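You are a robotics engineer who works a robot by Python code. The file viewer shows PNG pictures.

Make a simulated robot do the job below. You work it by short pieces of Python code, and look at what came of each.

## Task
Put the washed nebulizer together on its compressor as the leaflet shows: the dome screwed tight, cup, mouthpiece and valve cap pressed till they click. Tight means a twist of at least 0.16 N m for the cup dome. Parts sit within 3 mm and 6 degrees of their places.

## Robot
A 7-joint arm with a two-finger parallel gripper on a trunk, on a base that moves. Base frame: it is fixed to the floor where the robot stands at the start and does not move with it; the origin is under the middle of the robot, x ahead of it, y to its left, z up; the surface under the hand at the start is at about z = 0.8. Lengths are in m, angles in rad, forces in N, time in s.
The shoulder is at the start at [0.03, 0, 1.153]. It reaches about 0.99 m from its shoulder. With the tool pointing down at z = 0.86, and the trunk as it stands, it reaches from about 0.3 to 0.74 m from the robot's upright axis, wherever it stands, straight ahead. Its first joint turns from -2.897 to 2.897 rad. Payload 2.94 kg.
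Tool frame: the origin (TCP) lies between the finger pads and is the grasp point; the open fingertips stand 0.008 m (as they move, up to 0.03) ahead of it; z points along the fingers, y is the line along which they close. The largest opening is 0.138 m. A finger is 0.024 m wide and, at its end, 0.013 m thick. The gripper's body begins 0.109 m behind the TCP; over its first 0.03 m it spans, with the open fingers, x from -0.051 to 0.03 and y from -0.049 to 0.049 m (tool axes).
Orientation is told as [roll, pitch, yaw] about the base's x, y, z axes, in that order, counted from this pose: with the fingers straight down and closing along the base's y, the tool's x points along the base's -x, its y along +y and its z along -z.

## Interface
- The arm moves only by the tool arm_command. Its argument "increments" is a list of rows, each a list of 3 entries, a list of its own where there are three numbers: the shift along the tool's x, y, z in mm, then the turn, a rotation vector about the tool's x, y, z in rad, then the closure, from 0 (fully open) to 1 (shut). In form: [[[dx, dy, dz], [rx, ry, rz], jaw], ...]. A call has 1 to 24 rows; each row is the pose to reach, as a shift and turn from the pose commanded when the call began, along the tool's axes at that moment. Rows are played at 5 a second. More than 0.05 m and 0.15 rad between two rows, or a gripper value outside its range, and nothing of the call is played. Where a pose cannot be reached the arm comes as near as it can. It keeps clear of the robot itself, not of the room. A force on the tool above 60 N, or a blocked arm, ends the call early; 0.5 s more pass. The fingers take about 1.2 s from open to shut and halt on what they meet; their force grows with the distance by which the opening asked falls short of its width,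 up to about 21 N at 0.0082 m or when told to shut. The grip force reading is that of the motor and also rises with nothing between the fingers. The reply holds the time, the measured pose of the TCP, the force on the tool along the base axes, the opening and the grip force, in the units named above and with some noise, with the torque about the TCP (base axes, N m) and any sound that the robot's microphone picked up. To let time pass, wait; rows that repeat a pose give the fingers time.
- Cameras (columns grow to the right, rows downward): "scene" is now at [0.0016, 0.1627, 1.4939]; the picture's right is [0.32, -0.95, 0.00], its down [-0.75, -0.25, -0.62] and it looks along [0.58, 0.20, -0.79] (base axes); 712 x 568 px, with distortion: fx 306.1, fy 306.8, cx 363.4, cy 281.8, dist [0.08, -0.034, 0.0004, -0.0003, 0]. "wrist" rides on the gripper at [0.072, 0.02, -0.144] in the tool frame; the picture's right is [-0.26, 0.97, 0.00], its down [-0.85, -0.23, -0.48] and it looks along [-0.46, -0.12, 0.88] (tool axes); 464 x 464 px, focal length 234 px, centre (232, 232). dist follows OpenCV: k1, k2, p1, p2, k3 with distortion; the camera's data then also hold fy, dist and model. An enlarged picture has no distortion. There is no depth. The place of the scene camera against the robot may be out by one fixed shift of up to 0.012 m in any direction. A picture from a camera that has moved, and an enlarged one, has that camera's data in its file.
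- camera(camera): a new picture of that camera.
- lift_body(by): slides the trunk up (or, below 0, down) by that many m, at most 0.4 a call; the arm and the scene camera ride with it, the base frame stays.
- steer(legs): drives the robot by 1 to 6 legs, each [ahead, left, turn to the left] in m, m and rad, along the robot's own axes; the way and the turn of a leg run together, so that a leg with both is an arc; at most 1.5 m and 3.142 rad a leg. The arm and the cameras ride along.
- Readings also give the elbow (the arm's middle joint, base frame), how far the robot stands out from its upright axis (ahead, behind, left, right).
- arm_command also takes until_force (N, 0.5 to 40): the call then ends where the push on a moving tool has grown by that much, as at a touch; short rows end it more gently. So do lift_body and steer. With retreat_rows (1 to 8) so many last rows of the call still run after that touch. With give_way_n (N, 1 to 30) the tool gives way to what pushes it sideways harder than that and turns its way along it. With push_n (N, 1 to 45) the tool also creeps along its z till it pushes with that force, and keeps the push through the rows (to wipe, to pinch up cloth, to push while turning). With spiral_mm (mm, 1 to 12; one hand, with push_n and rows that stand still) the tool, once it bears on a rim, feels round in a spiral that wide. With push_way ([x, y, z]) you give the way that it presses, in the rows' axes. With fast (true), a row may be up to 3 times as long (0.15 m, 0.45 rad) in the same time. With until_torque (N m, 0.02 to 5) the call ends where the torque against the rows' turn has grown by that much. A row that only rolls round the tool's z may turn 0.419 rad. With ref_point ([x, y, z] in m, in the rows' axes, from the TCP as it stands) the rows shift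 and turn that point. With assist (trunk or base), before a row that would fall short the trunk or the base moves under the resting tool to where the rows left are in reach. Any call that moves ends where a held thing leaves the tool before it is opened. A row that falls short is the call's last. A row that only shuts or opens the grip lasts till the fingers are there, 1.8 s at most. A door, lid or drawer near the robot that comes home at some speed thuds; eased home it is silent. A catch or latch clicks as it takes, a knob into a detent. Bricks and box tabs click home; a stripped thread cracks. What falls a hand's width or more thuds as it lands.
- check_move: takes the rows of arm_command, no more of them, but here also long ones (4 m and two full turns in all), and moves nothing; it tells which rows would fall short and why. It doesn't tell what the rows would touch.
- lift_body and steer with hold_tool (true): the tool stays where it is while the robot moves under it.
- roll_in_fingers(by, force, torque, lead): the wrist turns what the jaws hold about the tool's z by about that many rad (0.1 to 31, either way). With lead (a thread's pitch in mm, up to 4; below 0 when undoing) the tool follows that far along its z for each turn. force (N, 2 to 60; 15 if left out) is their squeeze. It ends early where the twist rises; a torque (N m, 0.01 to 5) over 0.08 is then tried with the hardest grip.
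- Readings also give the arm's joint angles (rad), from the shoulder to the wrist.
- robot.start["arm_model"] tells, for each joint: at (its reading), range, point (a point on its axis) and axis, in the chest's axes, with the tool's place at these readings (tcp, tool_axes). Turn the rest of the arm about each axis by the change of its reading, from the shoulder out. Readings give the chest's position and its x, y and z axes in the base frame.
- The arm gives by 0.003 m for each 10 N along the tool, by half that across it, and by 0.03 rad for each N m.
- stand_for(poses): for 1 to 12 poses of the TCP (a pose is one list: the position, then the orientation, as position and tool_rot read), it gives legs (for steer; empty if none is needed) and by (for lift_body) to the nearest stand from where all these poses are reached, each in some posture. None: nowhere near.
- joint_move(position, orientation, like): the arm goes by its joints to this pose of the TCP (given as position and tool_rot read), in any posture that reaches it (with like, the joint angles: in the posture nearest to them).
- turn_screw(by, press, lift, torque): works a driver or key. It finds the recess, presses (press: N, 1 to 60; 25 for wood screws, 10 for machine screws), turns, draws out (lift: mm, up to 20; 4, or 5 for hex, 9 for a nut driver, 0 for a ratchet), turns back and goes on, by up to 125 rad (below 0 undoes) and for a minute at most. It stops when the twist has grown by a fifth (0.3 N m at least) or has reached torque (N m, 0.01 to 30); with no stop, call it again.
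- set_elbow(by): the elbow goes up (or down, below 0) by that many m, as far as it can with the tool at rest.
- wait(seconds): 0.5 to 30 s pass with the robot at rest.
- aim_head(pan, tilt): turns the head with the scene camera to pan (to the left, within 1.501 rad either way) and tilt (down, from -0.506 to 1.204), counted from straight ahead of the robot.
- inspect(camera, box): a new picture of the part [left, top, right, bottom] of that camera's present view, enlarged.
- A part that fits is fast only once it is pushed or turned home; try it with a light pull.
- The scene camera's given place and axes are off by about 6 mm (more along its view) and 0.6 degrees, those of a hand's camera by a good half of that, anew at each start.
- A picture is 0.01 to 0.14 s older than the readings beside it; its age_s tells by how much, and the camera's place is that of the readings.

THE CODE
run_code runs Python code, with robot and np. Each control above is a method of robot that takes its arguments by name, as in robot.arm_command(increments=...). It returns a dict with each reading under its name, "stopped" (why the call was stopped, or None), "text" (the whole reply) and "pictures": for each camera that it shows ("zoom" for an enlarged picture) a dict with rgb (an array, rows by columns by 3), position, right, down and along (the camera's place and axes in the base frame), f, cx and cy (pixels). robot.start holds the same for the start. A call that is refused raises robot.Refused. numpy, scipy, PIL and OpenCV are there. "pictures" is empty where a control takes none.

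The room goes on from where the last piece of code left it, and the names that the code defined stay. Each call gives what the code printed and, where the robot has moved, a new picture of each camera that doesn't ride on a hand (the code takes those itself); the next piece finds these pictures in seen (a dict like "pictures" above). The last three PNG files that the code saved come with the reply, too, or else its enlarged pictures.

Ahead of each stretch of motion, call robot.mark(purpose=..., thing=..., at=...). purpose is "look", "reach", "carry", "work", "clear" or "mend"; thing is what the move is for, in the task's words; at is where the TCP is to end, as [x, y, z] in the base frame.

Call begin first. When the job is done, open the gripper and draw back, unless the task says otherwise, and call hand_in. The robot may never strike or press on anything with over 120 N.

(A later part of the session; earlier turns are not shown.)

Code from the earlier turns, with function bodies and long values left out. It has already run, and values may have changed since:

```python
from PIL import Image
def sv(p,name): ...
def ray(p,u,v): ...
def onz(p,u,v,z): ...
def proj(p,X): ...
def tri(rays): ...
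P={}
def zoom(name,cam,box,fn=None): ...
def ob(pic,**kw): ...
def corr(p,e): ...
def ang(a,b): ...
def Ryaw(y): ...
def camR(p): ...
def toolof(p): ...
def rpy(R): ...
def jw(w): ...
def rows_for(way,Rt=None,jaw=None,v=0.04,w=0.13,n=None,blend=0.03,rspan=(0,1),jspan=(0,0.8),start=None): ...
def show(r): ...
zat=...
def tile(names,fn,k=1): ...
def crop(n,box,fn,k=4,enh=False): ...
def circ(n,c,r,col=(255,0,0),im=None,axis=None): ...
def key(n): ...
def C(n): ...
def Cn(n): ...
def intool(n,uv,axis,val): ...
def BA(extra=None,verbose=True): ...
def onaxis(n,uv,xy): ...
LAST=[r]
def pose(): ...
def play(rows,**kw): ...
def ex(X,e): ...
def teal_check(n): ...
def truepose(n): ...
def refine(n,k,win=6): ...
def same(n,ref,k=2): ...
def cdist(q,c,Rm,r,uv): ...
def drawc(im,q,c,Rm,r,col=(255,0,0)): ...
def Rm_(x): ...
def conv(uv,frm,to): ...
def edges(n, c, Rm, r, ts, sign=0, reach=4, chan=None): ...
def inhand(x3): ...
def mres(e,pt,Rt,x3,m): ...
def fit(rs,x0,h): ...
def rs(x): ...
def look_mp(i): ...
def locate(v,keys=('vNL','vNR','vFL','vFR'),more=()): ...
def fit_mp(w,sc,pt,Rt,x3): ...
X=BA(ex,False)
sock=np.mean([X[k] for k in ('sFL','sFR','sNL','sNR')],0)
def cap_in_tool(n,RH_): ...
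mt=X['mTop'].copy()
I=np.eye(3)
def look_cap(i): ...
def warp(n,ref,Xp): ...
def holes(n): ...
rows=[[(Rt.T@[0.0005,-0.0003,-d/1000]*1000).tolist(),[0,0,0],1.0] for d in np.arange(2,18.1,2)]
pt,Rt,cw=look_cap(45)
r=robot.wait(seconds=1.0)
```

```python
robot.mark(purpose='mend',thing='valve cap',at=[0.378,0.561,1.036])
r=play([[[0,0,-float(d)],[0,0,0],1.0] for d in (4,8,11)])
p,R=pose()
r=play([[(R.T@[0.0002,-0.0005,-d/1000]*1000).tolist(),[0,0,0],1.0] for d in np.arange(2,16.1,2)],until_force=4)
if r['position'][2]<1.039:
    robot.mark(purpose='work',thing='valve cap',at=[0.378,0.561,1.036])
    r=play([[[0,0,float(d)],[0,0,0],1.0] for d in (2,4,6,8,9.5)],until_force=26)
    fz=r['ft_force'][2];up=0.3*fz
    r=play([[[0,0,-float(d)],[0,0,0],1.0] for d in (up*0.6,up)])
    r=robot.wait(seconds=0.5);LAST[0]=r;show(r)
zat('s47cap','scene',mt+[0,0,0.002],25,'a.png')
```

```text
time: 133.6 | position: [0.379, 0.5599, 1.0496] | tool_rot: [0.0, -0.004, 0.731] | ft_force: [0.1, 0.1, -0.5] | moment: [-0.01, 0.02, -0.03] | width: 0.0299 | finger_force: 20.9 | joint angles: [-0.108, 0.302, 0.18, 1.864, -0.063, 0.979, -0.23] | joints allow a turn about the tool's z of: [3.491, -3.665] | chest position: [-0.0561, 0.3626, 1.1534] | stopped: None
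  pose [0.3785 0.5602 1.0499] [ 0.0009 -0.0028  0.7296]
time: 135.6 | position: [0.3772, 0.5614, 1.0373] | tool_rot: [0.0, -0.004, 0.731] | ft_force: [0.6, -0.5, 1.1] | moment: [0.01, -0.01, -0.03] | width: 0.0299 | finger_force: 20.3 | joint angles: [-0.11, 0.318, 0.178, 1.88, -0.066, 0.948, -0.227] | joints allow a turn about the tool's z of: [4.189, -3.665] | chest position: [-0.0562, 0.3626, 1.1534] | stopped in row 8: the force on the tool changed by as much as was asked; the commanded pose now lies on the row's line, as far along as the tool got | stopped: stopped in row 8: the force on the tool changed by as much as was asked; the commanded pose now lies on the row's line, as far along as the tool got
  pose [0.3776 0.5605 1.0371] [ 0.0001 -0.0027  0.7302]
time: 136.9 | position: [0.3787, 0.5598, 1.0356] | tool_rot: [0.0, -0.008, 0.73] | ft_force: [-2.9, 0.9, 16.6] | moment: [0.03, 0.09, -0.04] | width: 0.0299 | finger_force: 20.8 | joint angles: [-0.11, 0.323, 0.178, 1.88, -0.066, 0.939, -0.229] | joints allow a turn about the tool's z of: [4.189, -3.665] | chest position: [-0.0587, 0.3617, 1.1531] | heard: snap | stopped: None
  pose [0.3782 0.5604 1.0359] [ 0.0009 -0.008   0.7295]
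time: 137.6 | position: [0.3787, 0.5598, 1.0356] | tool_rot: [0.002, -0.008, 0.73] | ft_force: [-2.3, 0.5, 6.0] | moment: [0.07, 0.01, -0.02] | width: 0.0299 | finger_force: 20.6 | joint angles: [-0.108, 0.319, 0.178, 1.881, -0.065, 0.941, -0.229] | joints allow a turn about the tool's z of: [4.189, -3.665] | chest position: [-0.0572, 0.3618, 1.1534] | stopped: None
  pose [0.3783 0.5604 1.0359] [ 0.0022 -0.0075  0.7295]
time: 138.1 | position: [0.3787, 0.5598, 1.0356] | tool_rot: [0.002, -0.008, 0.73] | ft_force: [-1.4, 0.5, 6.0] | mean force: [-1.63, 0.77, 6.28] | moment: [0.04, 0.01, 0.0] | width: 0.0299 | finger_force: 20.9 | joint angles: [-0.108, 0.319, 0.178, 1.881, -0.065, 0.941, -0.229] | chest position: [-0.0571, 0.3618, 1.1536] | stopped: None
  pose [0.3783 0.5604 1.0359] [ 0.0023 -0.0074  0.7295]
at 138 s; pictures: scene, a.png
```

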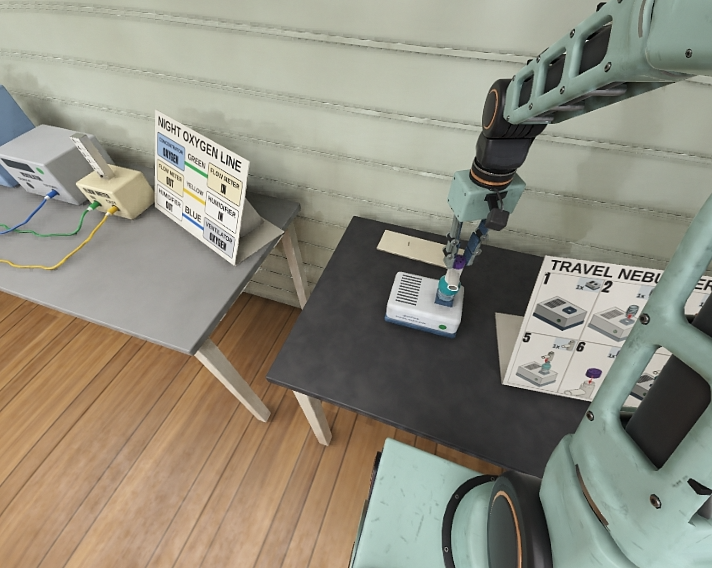

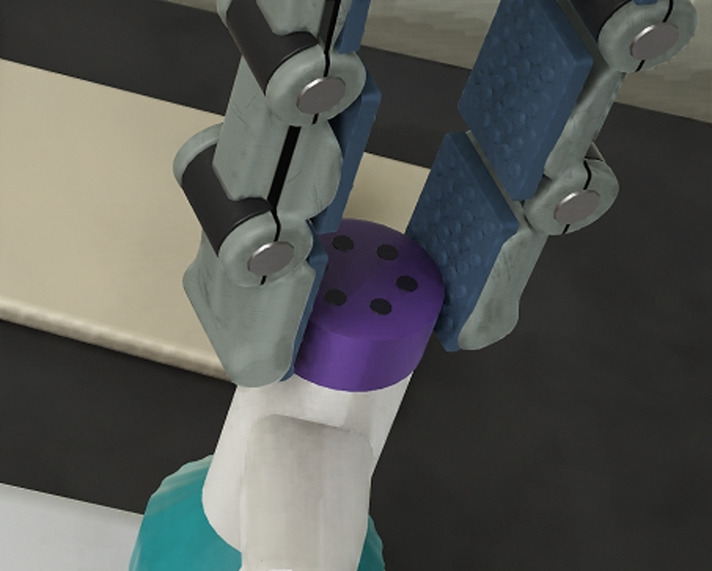

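```python
r=play([[[0,0,-float(d)],[0,0,0],1.0] for d in (2,3.3)])
r=robot.wait(seconds=0.5);LAST[0]=r;show(r);heard=[]
for i in range(3):
    fz=r['mean force'][2]
    if fz<-2.0 or 'pop' in r['text']: break
    d=min(0.9,(fz+2.5)/3.0)
    r=play([[[0,0,-float(d)],[0,0,0],1.0]])
    if 'pop' in r['text']: break
    r=robot.wait(seconds=1.0);LAST[0]=r;show(r)
zat('s48cap','scene',mt+[0,0,0.002],25,'a.png')
```

```text
time: 138.9 | position: [0.3787, 0.5597, 1.0357] | tool_rot: [0.002, -0.005, 0.73] | ft_force: [-1.4, 1.7, -0.2] | moment: [0.07, -0.02, -0.02] | width: 0.0299 | finger_force: 20.5 | joint angles: [-0.108, 0.318, 0.178, 1.881, -0.065, 0.942, -0.23] | joints allow a turn about the tool's z of: [4.189, -3.665] | chest position: [-0.0571, 0.3618, 1.1535] | stopped: None
  pose [0.3785 0.5597 1.036 ] [ 0.0026 -0.0046  0.7297]
time: 139.4 | position: [0.3788, 0.5596, 1.0357] | tool_rot: [0.002, -0.005, 0.73] | ft_force: [-0.9, 1.5, -0.5] | mean force: [-0.84, 1.09, -0.07] | moment: [0.08, -0.02, 0.0] | width: 0.0299 | finger_force: 20.6 | joint angles: [-0.108, 0.319, 0.178, 1.881, -0.065, 0.942, -0.23] | chest position: [-0.0572, 0.3618, 1.1536] | stopped: None
  pose [0.3786 0.5596 1.036 ] [ 0.0027 -0.0045  0.7297]
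time: 139.7 | position: [0.3788, 0.5597, 1.0357] | tool_rot: [0.002, -0.003, 0.73] | ft_force: [-0.3, 1.0, -2.6] | moment: [0.07, 0.01, 0.02] | width: 0.0299 | finger_force: 21.7 | joint angles: [-0.108, 0.319, 0.178, 1.881, -0.065, 0.944, -0.23] | joints allow a turn about the tool's z of: [4.189, -3.665] | chest position: [-0.057, 0.3619, 1.1535] | stopped: None
  pose [0.3786 0.5597 1.036 ] [ 0.0027 -0.0032  0.7295]
time: 140.7 | position: [0.3788, 0.5598, 1.0357] | tool_rot: [0.002, -0.003, 0.73] | ft_force: [-0.9, 0.3, -3.2] | mean force: [-0.37, 0.83, -3.14] | moment: [0.05, 0.0, 0.0] | width: 0.0299 | finger_force: 21.4 | joint angles: [-0.11, 0.319, 0.178, 1.881, -0.066, 0.944, -0.229] | chest position: [-0.0569, 0.3618, 1.1536] | stopped: None
  pose [0.3786 0.5598 1.036 ] [ 0.0022 -0.0029  0.7297]
at 141 s; pictures: scene, a.png
```

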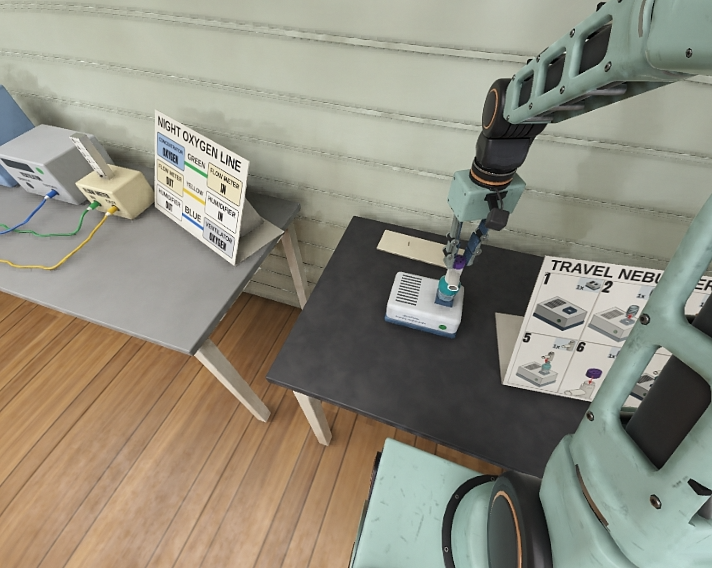

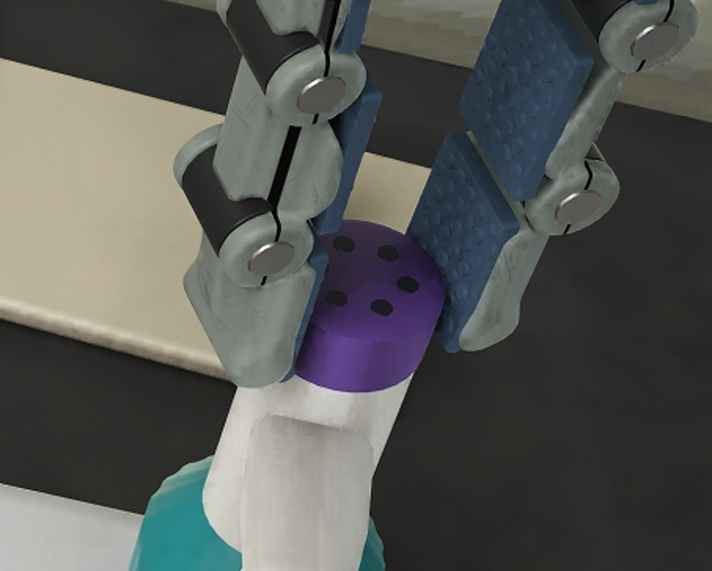

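```python
robot.mark(purpose='clear',thing='valve cap',at=[0.32,0.545,1.17])
r=play([[[0,0,1.4],[0,0,0],1.0],[[0,0,1.4],[0,0,0],jw(0.05)]])
if 'pop' not in r['text']:
    p,R=pose()
    r=play(rows_for([[p[0],p[1],1.11],[0.32,0.545,1.17]],None,0.0,v=0.035,jspan=(0.0,1.0)))
zat('s49cap','scene',mt+[0,0,0.002],25);zat('s49low','scene',sock+[0,0,0.035],25)
A=np.hstack([warp('s41cap','s49cap',mt)[180:571,200:500],warp('s42cap','s49cap',mt)[180:571,200:500],P['s49cap']['rgb'][180:571,200:500]]);Image.fromarray(A).resize((1800,782),Image.BICUBIC).save('a.png')
A=np.hstack([warp('s33all','s49low',sock)[:,180:560],P['s49low']['rgb'][:,180:560]]);Image.fromarray(A).resize((1140,856),Image.BICUBIC).save('b.png')
zat('w49all','wrist',sock+[-0.01,0.02,0.09],70);tile(['w49all'],'c.png',2)
```

```text
time: 141.4 | position: [0.3779, 0.561, 1.0348] | tool_rot: [0.002, -0.003, 0.73] | ft_force: [0.7, -0.2, -0.8] | moment: [-0.01, 0.04, -0.02] | width: 0.0497 | finger_force: 0.1 | joint angles: [-0.108, 0.321, 0.176, 1.881, -0.066, 0.942, -0.23] | joints allow a turn about the tool's z of: [4.189, -3.665] | chest position: [-0.0571, 0.3617, 1.1536] | stopped: None
  pose [0.3785 0.5603 1.0354] [ 0.001  -0.0036  0.7294]
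time: 143.3 | position: [0.3211, 0.5458, 1.1708] | tool_rot: [0.0, -0.003, 0.73] | ft_force: [0.5, -0.3, -0.6] | moment: [-0.01, 0.03, -0.01] | width: 0.1379 | finger_force: 0.1 | joint angles: [-0.101, 0.031, 0.192, 1.838, -0.005, 1.269, -0.25] | joints allow a turn about the tool's z of: [3.142, -2.618] | chest position: [-0.0569, 0.3617, 1.1536] | stopped: None
  pose [0.3219 0.5452 1.1703] [ 0.0007 -0.0035  0.7282]
at 143 s; pictures: scene, a.png, b.png, c.png
```

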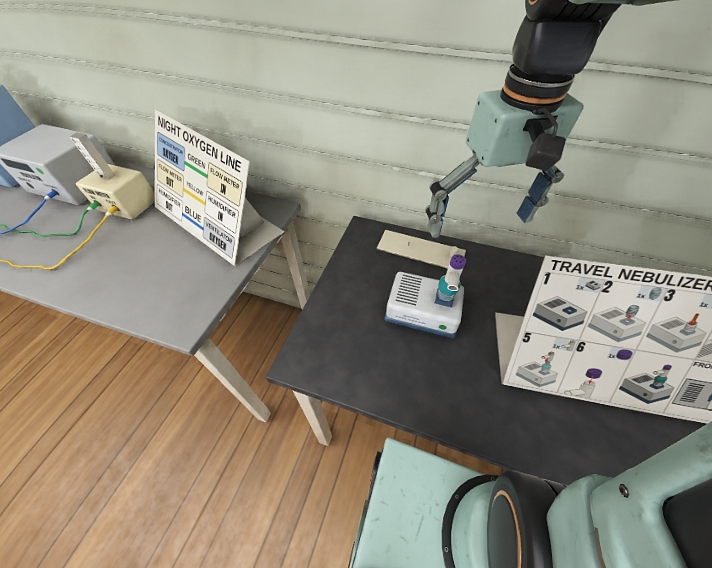

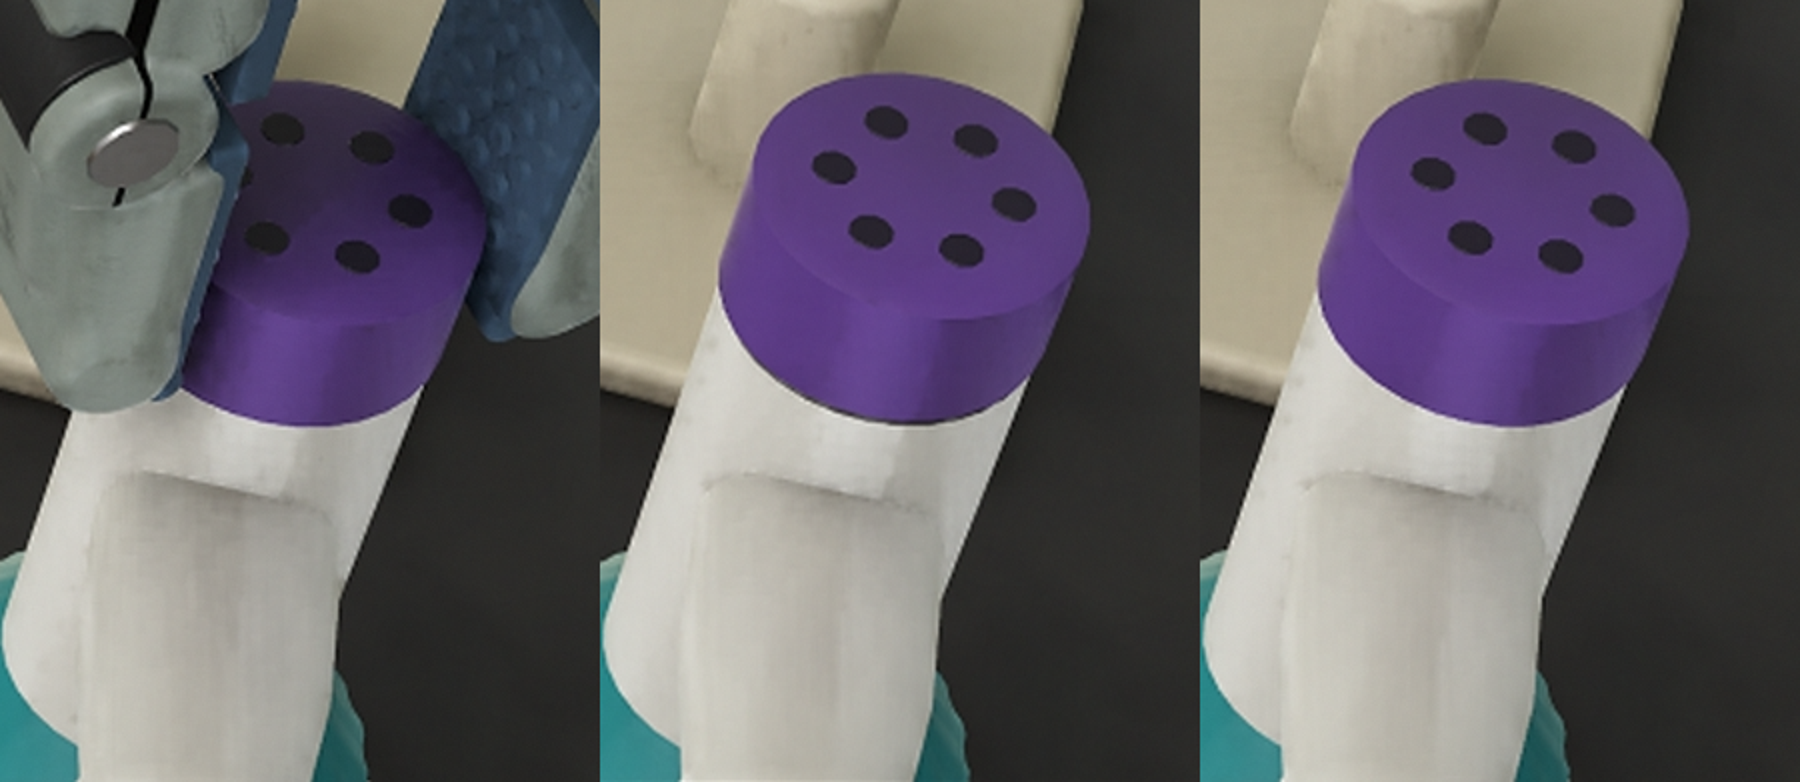

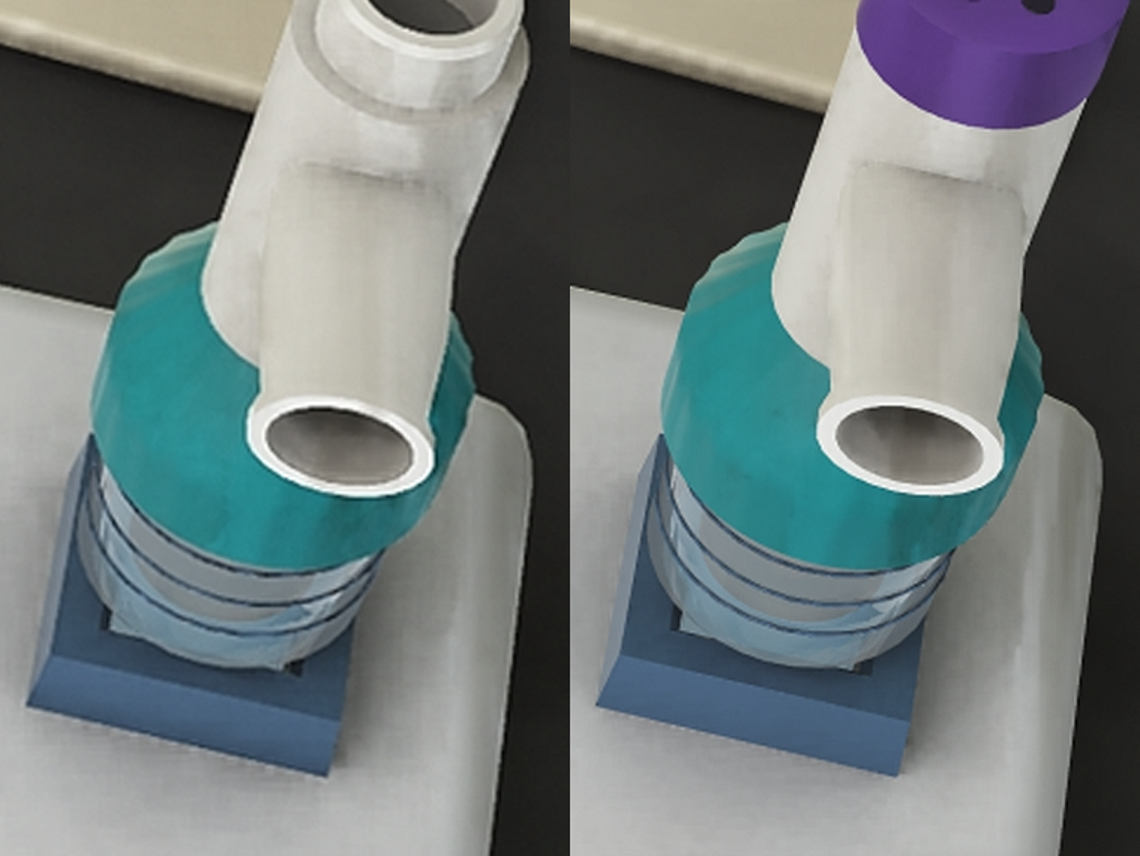

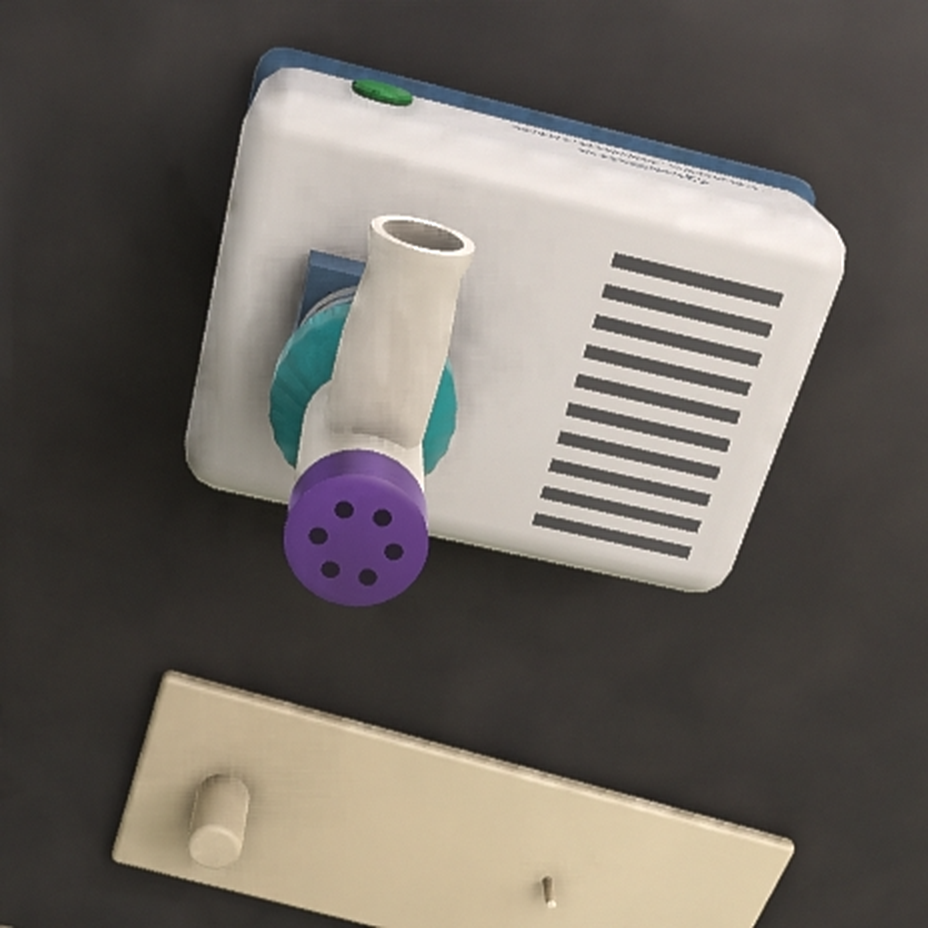

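```python
nt=onaxis('s11cup',(420,190),sock);fl=onaxis('w9noz',(228.5,114),sock)
print('nozzle top',nt,'cup floor',fl,'nozzle height',X['nozT'][2]-X['cfL'][2],'gap',nt[2]-fl[2]-(X['nozT'][2]-X['cfL'][2]))
q=C('w49all');a=onz(q,356/2,543/2,1.0212);b=onz(q,422/2,235/2,X['mSp'][2]);d=a-b
print('spout heading',np.arctan2(d[1],d[0]),'compressor',ang(onz(q,784/2,294/2,.88),onz(q,615/2,253/2,.88)),a,sock)
```

```text
nozzle top [0.3773 0.5612 0.9536] cup floor [0.3771 0.5605 0.8968] nozzle height 0.05362151812032401 gap 0.003206165230862812
spout heading 0.2257576872386374 compressor 0.22595282856593377 [0.3788 0.5598 1.0212] [0.3771 0.5605 0.8914]
at 143 s; pictures: none, as the robot has not moved
```

```python
from PIL import ImageOps
def panel(n,xy,zs,box,k=3):
    im=np.array(ImageOps.autocontrast(Image.fromarray(P[n]['rgb']).crop(box),cutoff=1,preserve_tone=True).resize(((box[2]-box[0])*k,(box[3]-box[1])*k),Image.BICUBIC))
    q=dict(C(n));q['f']*=k;q['cx']=(q['cx']-box[0])*k;q['cy']=(q['cy']-box[1])*k
    for z,rr,col in zs: drawc(im,q,np.r_[xy[:2],z],I,rr,col)
    return im
Rr,Yy,Gg=(255,0,0),(255,255,0),(0,255,0)
a=panel('s7cup',sock,[(0.8995,0.0047,Rr),(0.8965,0.0195,Gg)],(190,130,510,450))
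b=panel('s11cup',sock,[(0.900,0.013,Rr),(0.8965,0.0195,Gg)],(180,150,500,470))
Image.fromarray(np.hstack([a,b])).save('a.png')
a=panel('s2foot',X['jet'],[(0.8105+0.019,0.0047,Rr),(0.8105+0.016,0.0195,Gg)],(220,80,540,420))
b=panel('w1cup',X['jet'],[(0.8105+0.019,0.0047,Rr),(0.8105+0.016,0.0195,Gg)],(200,95,440,350),4)
Image.fromarray(np.hstack([a,b])).save('b.png')
print(X['hole'],X['vNL'],X['cfL'],X['cfR'],X['jet'],X['cupT'],X['f4L'],X['jet4'])
```

```text
[0.3768 0.5606 0.8801] [0.3129 0.6607 0.8799] [0.5377 0.7923 0.8106] [0.5498 0.7716 0.811 ] [0.5543 0.7886 0.8516] [0.5531 0.788  0.8664] [0.362  0.5682 0.923 ] [0.3767 0.5593 0.9634]
at 143 s; pictures: a.png, b.png
```

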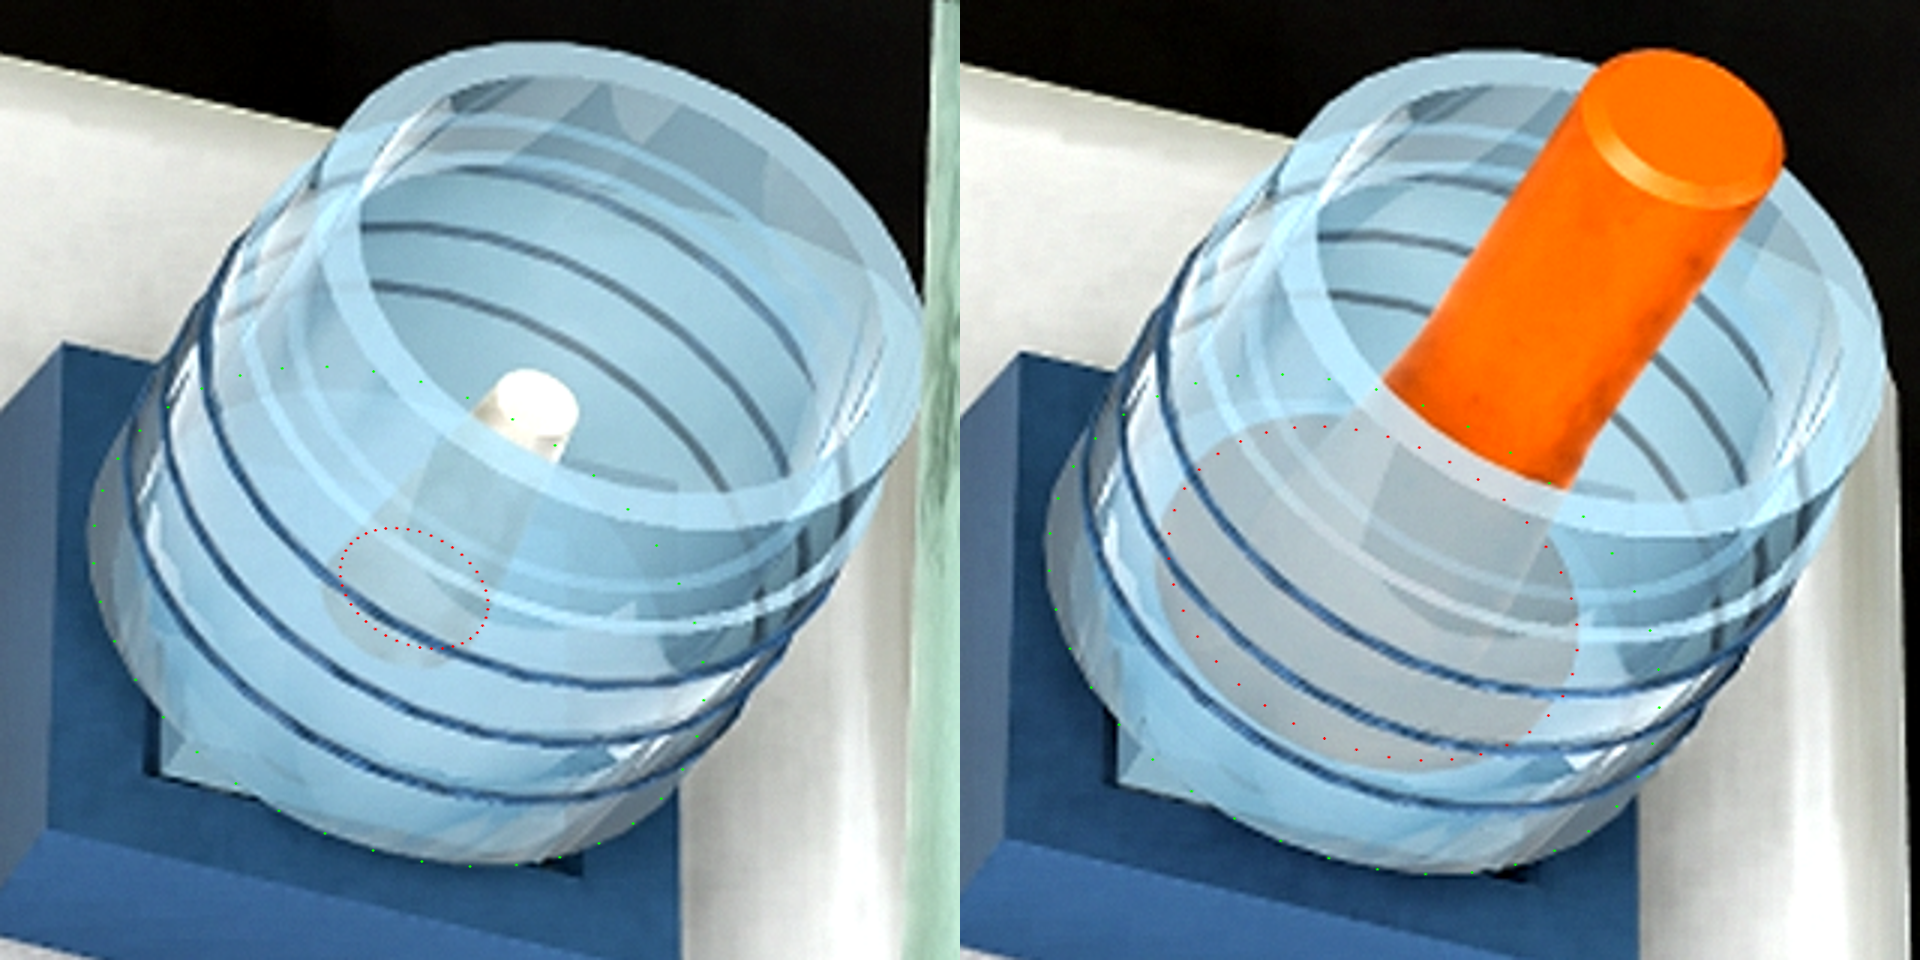

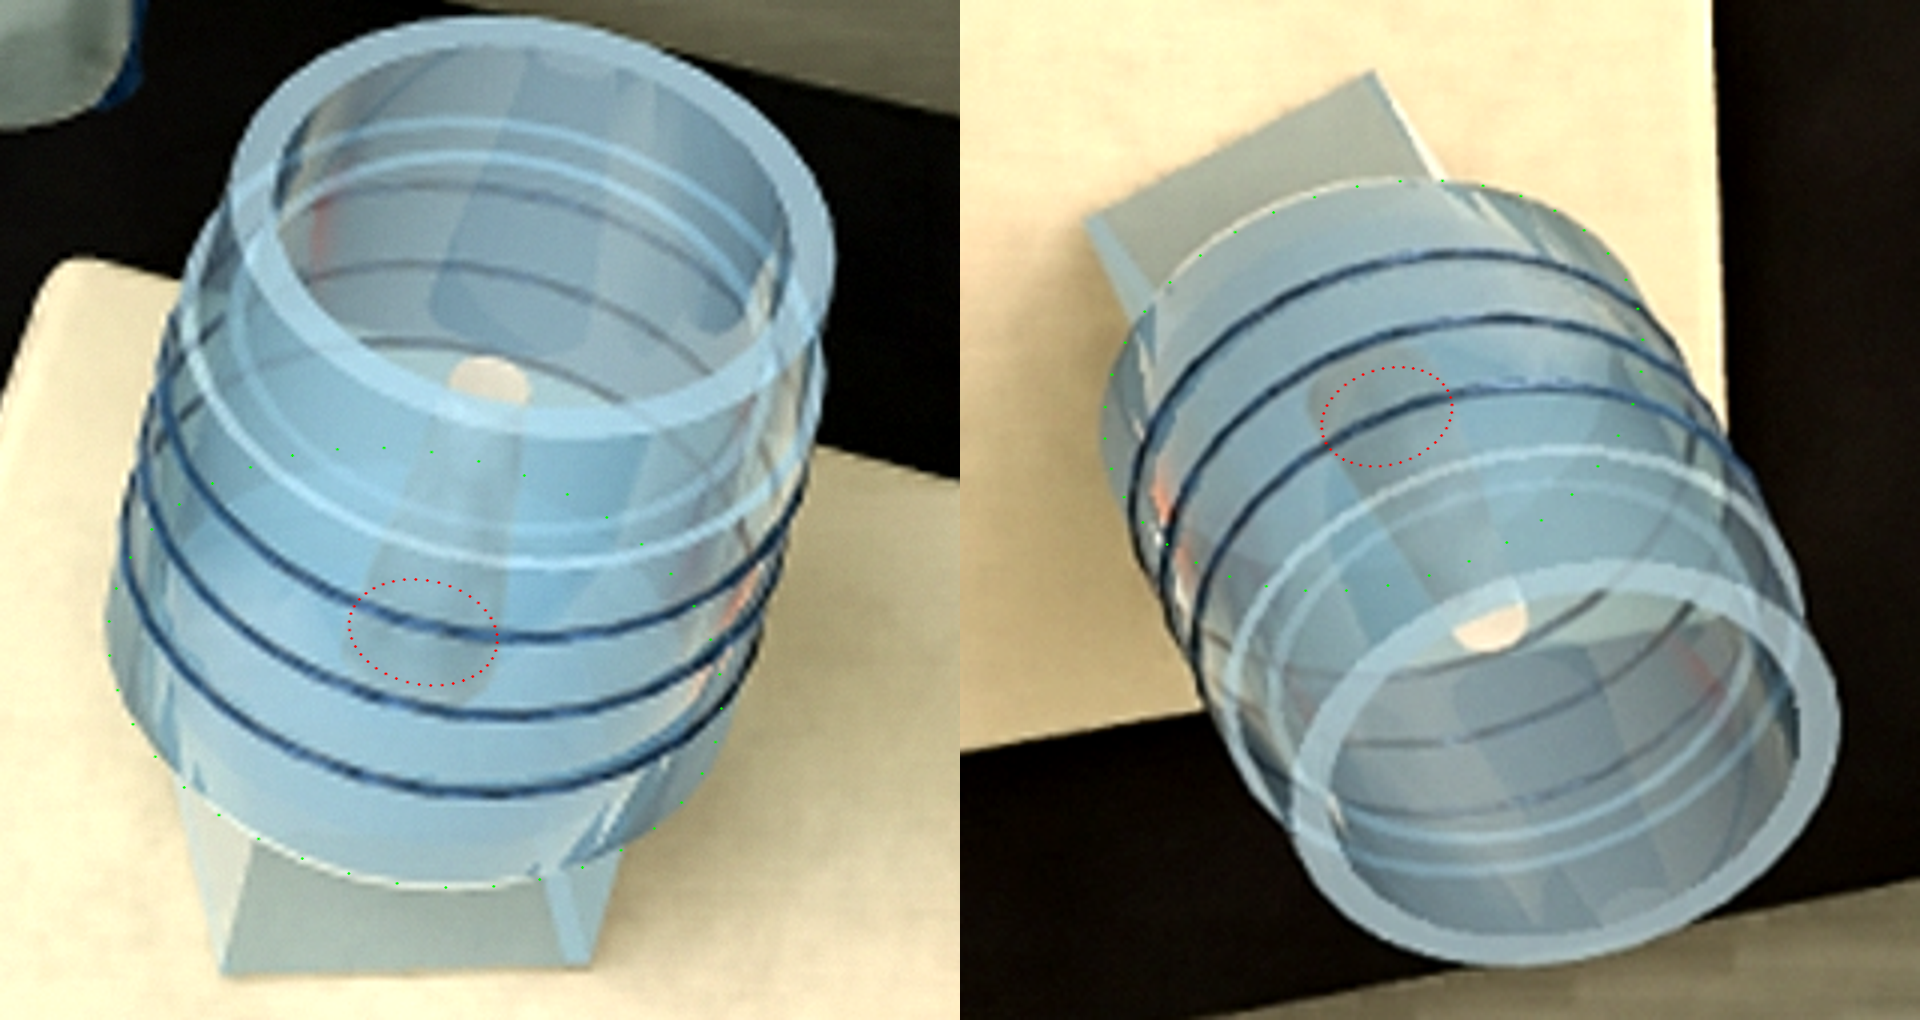

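Request:
hand_in()

```text
Handed in.
```

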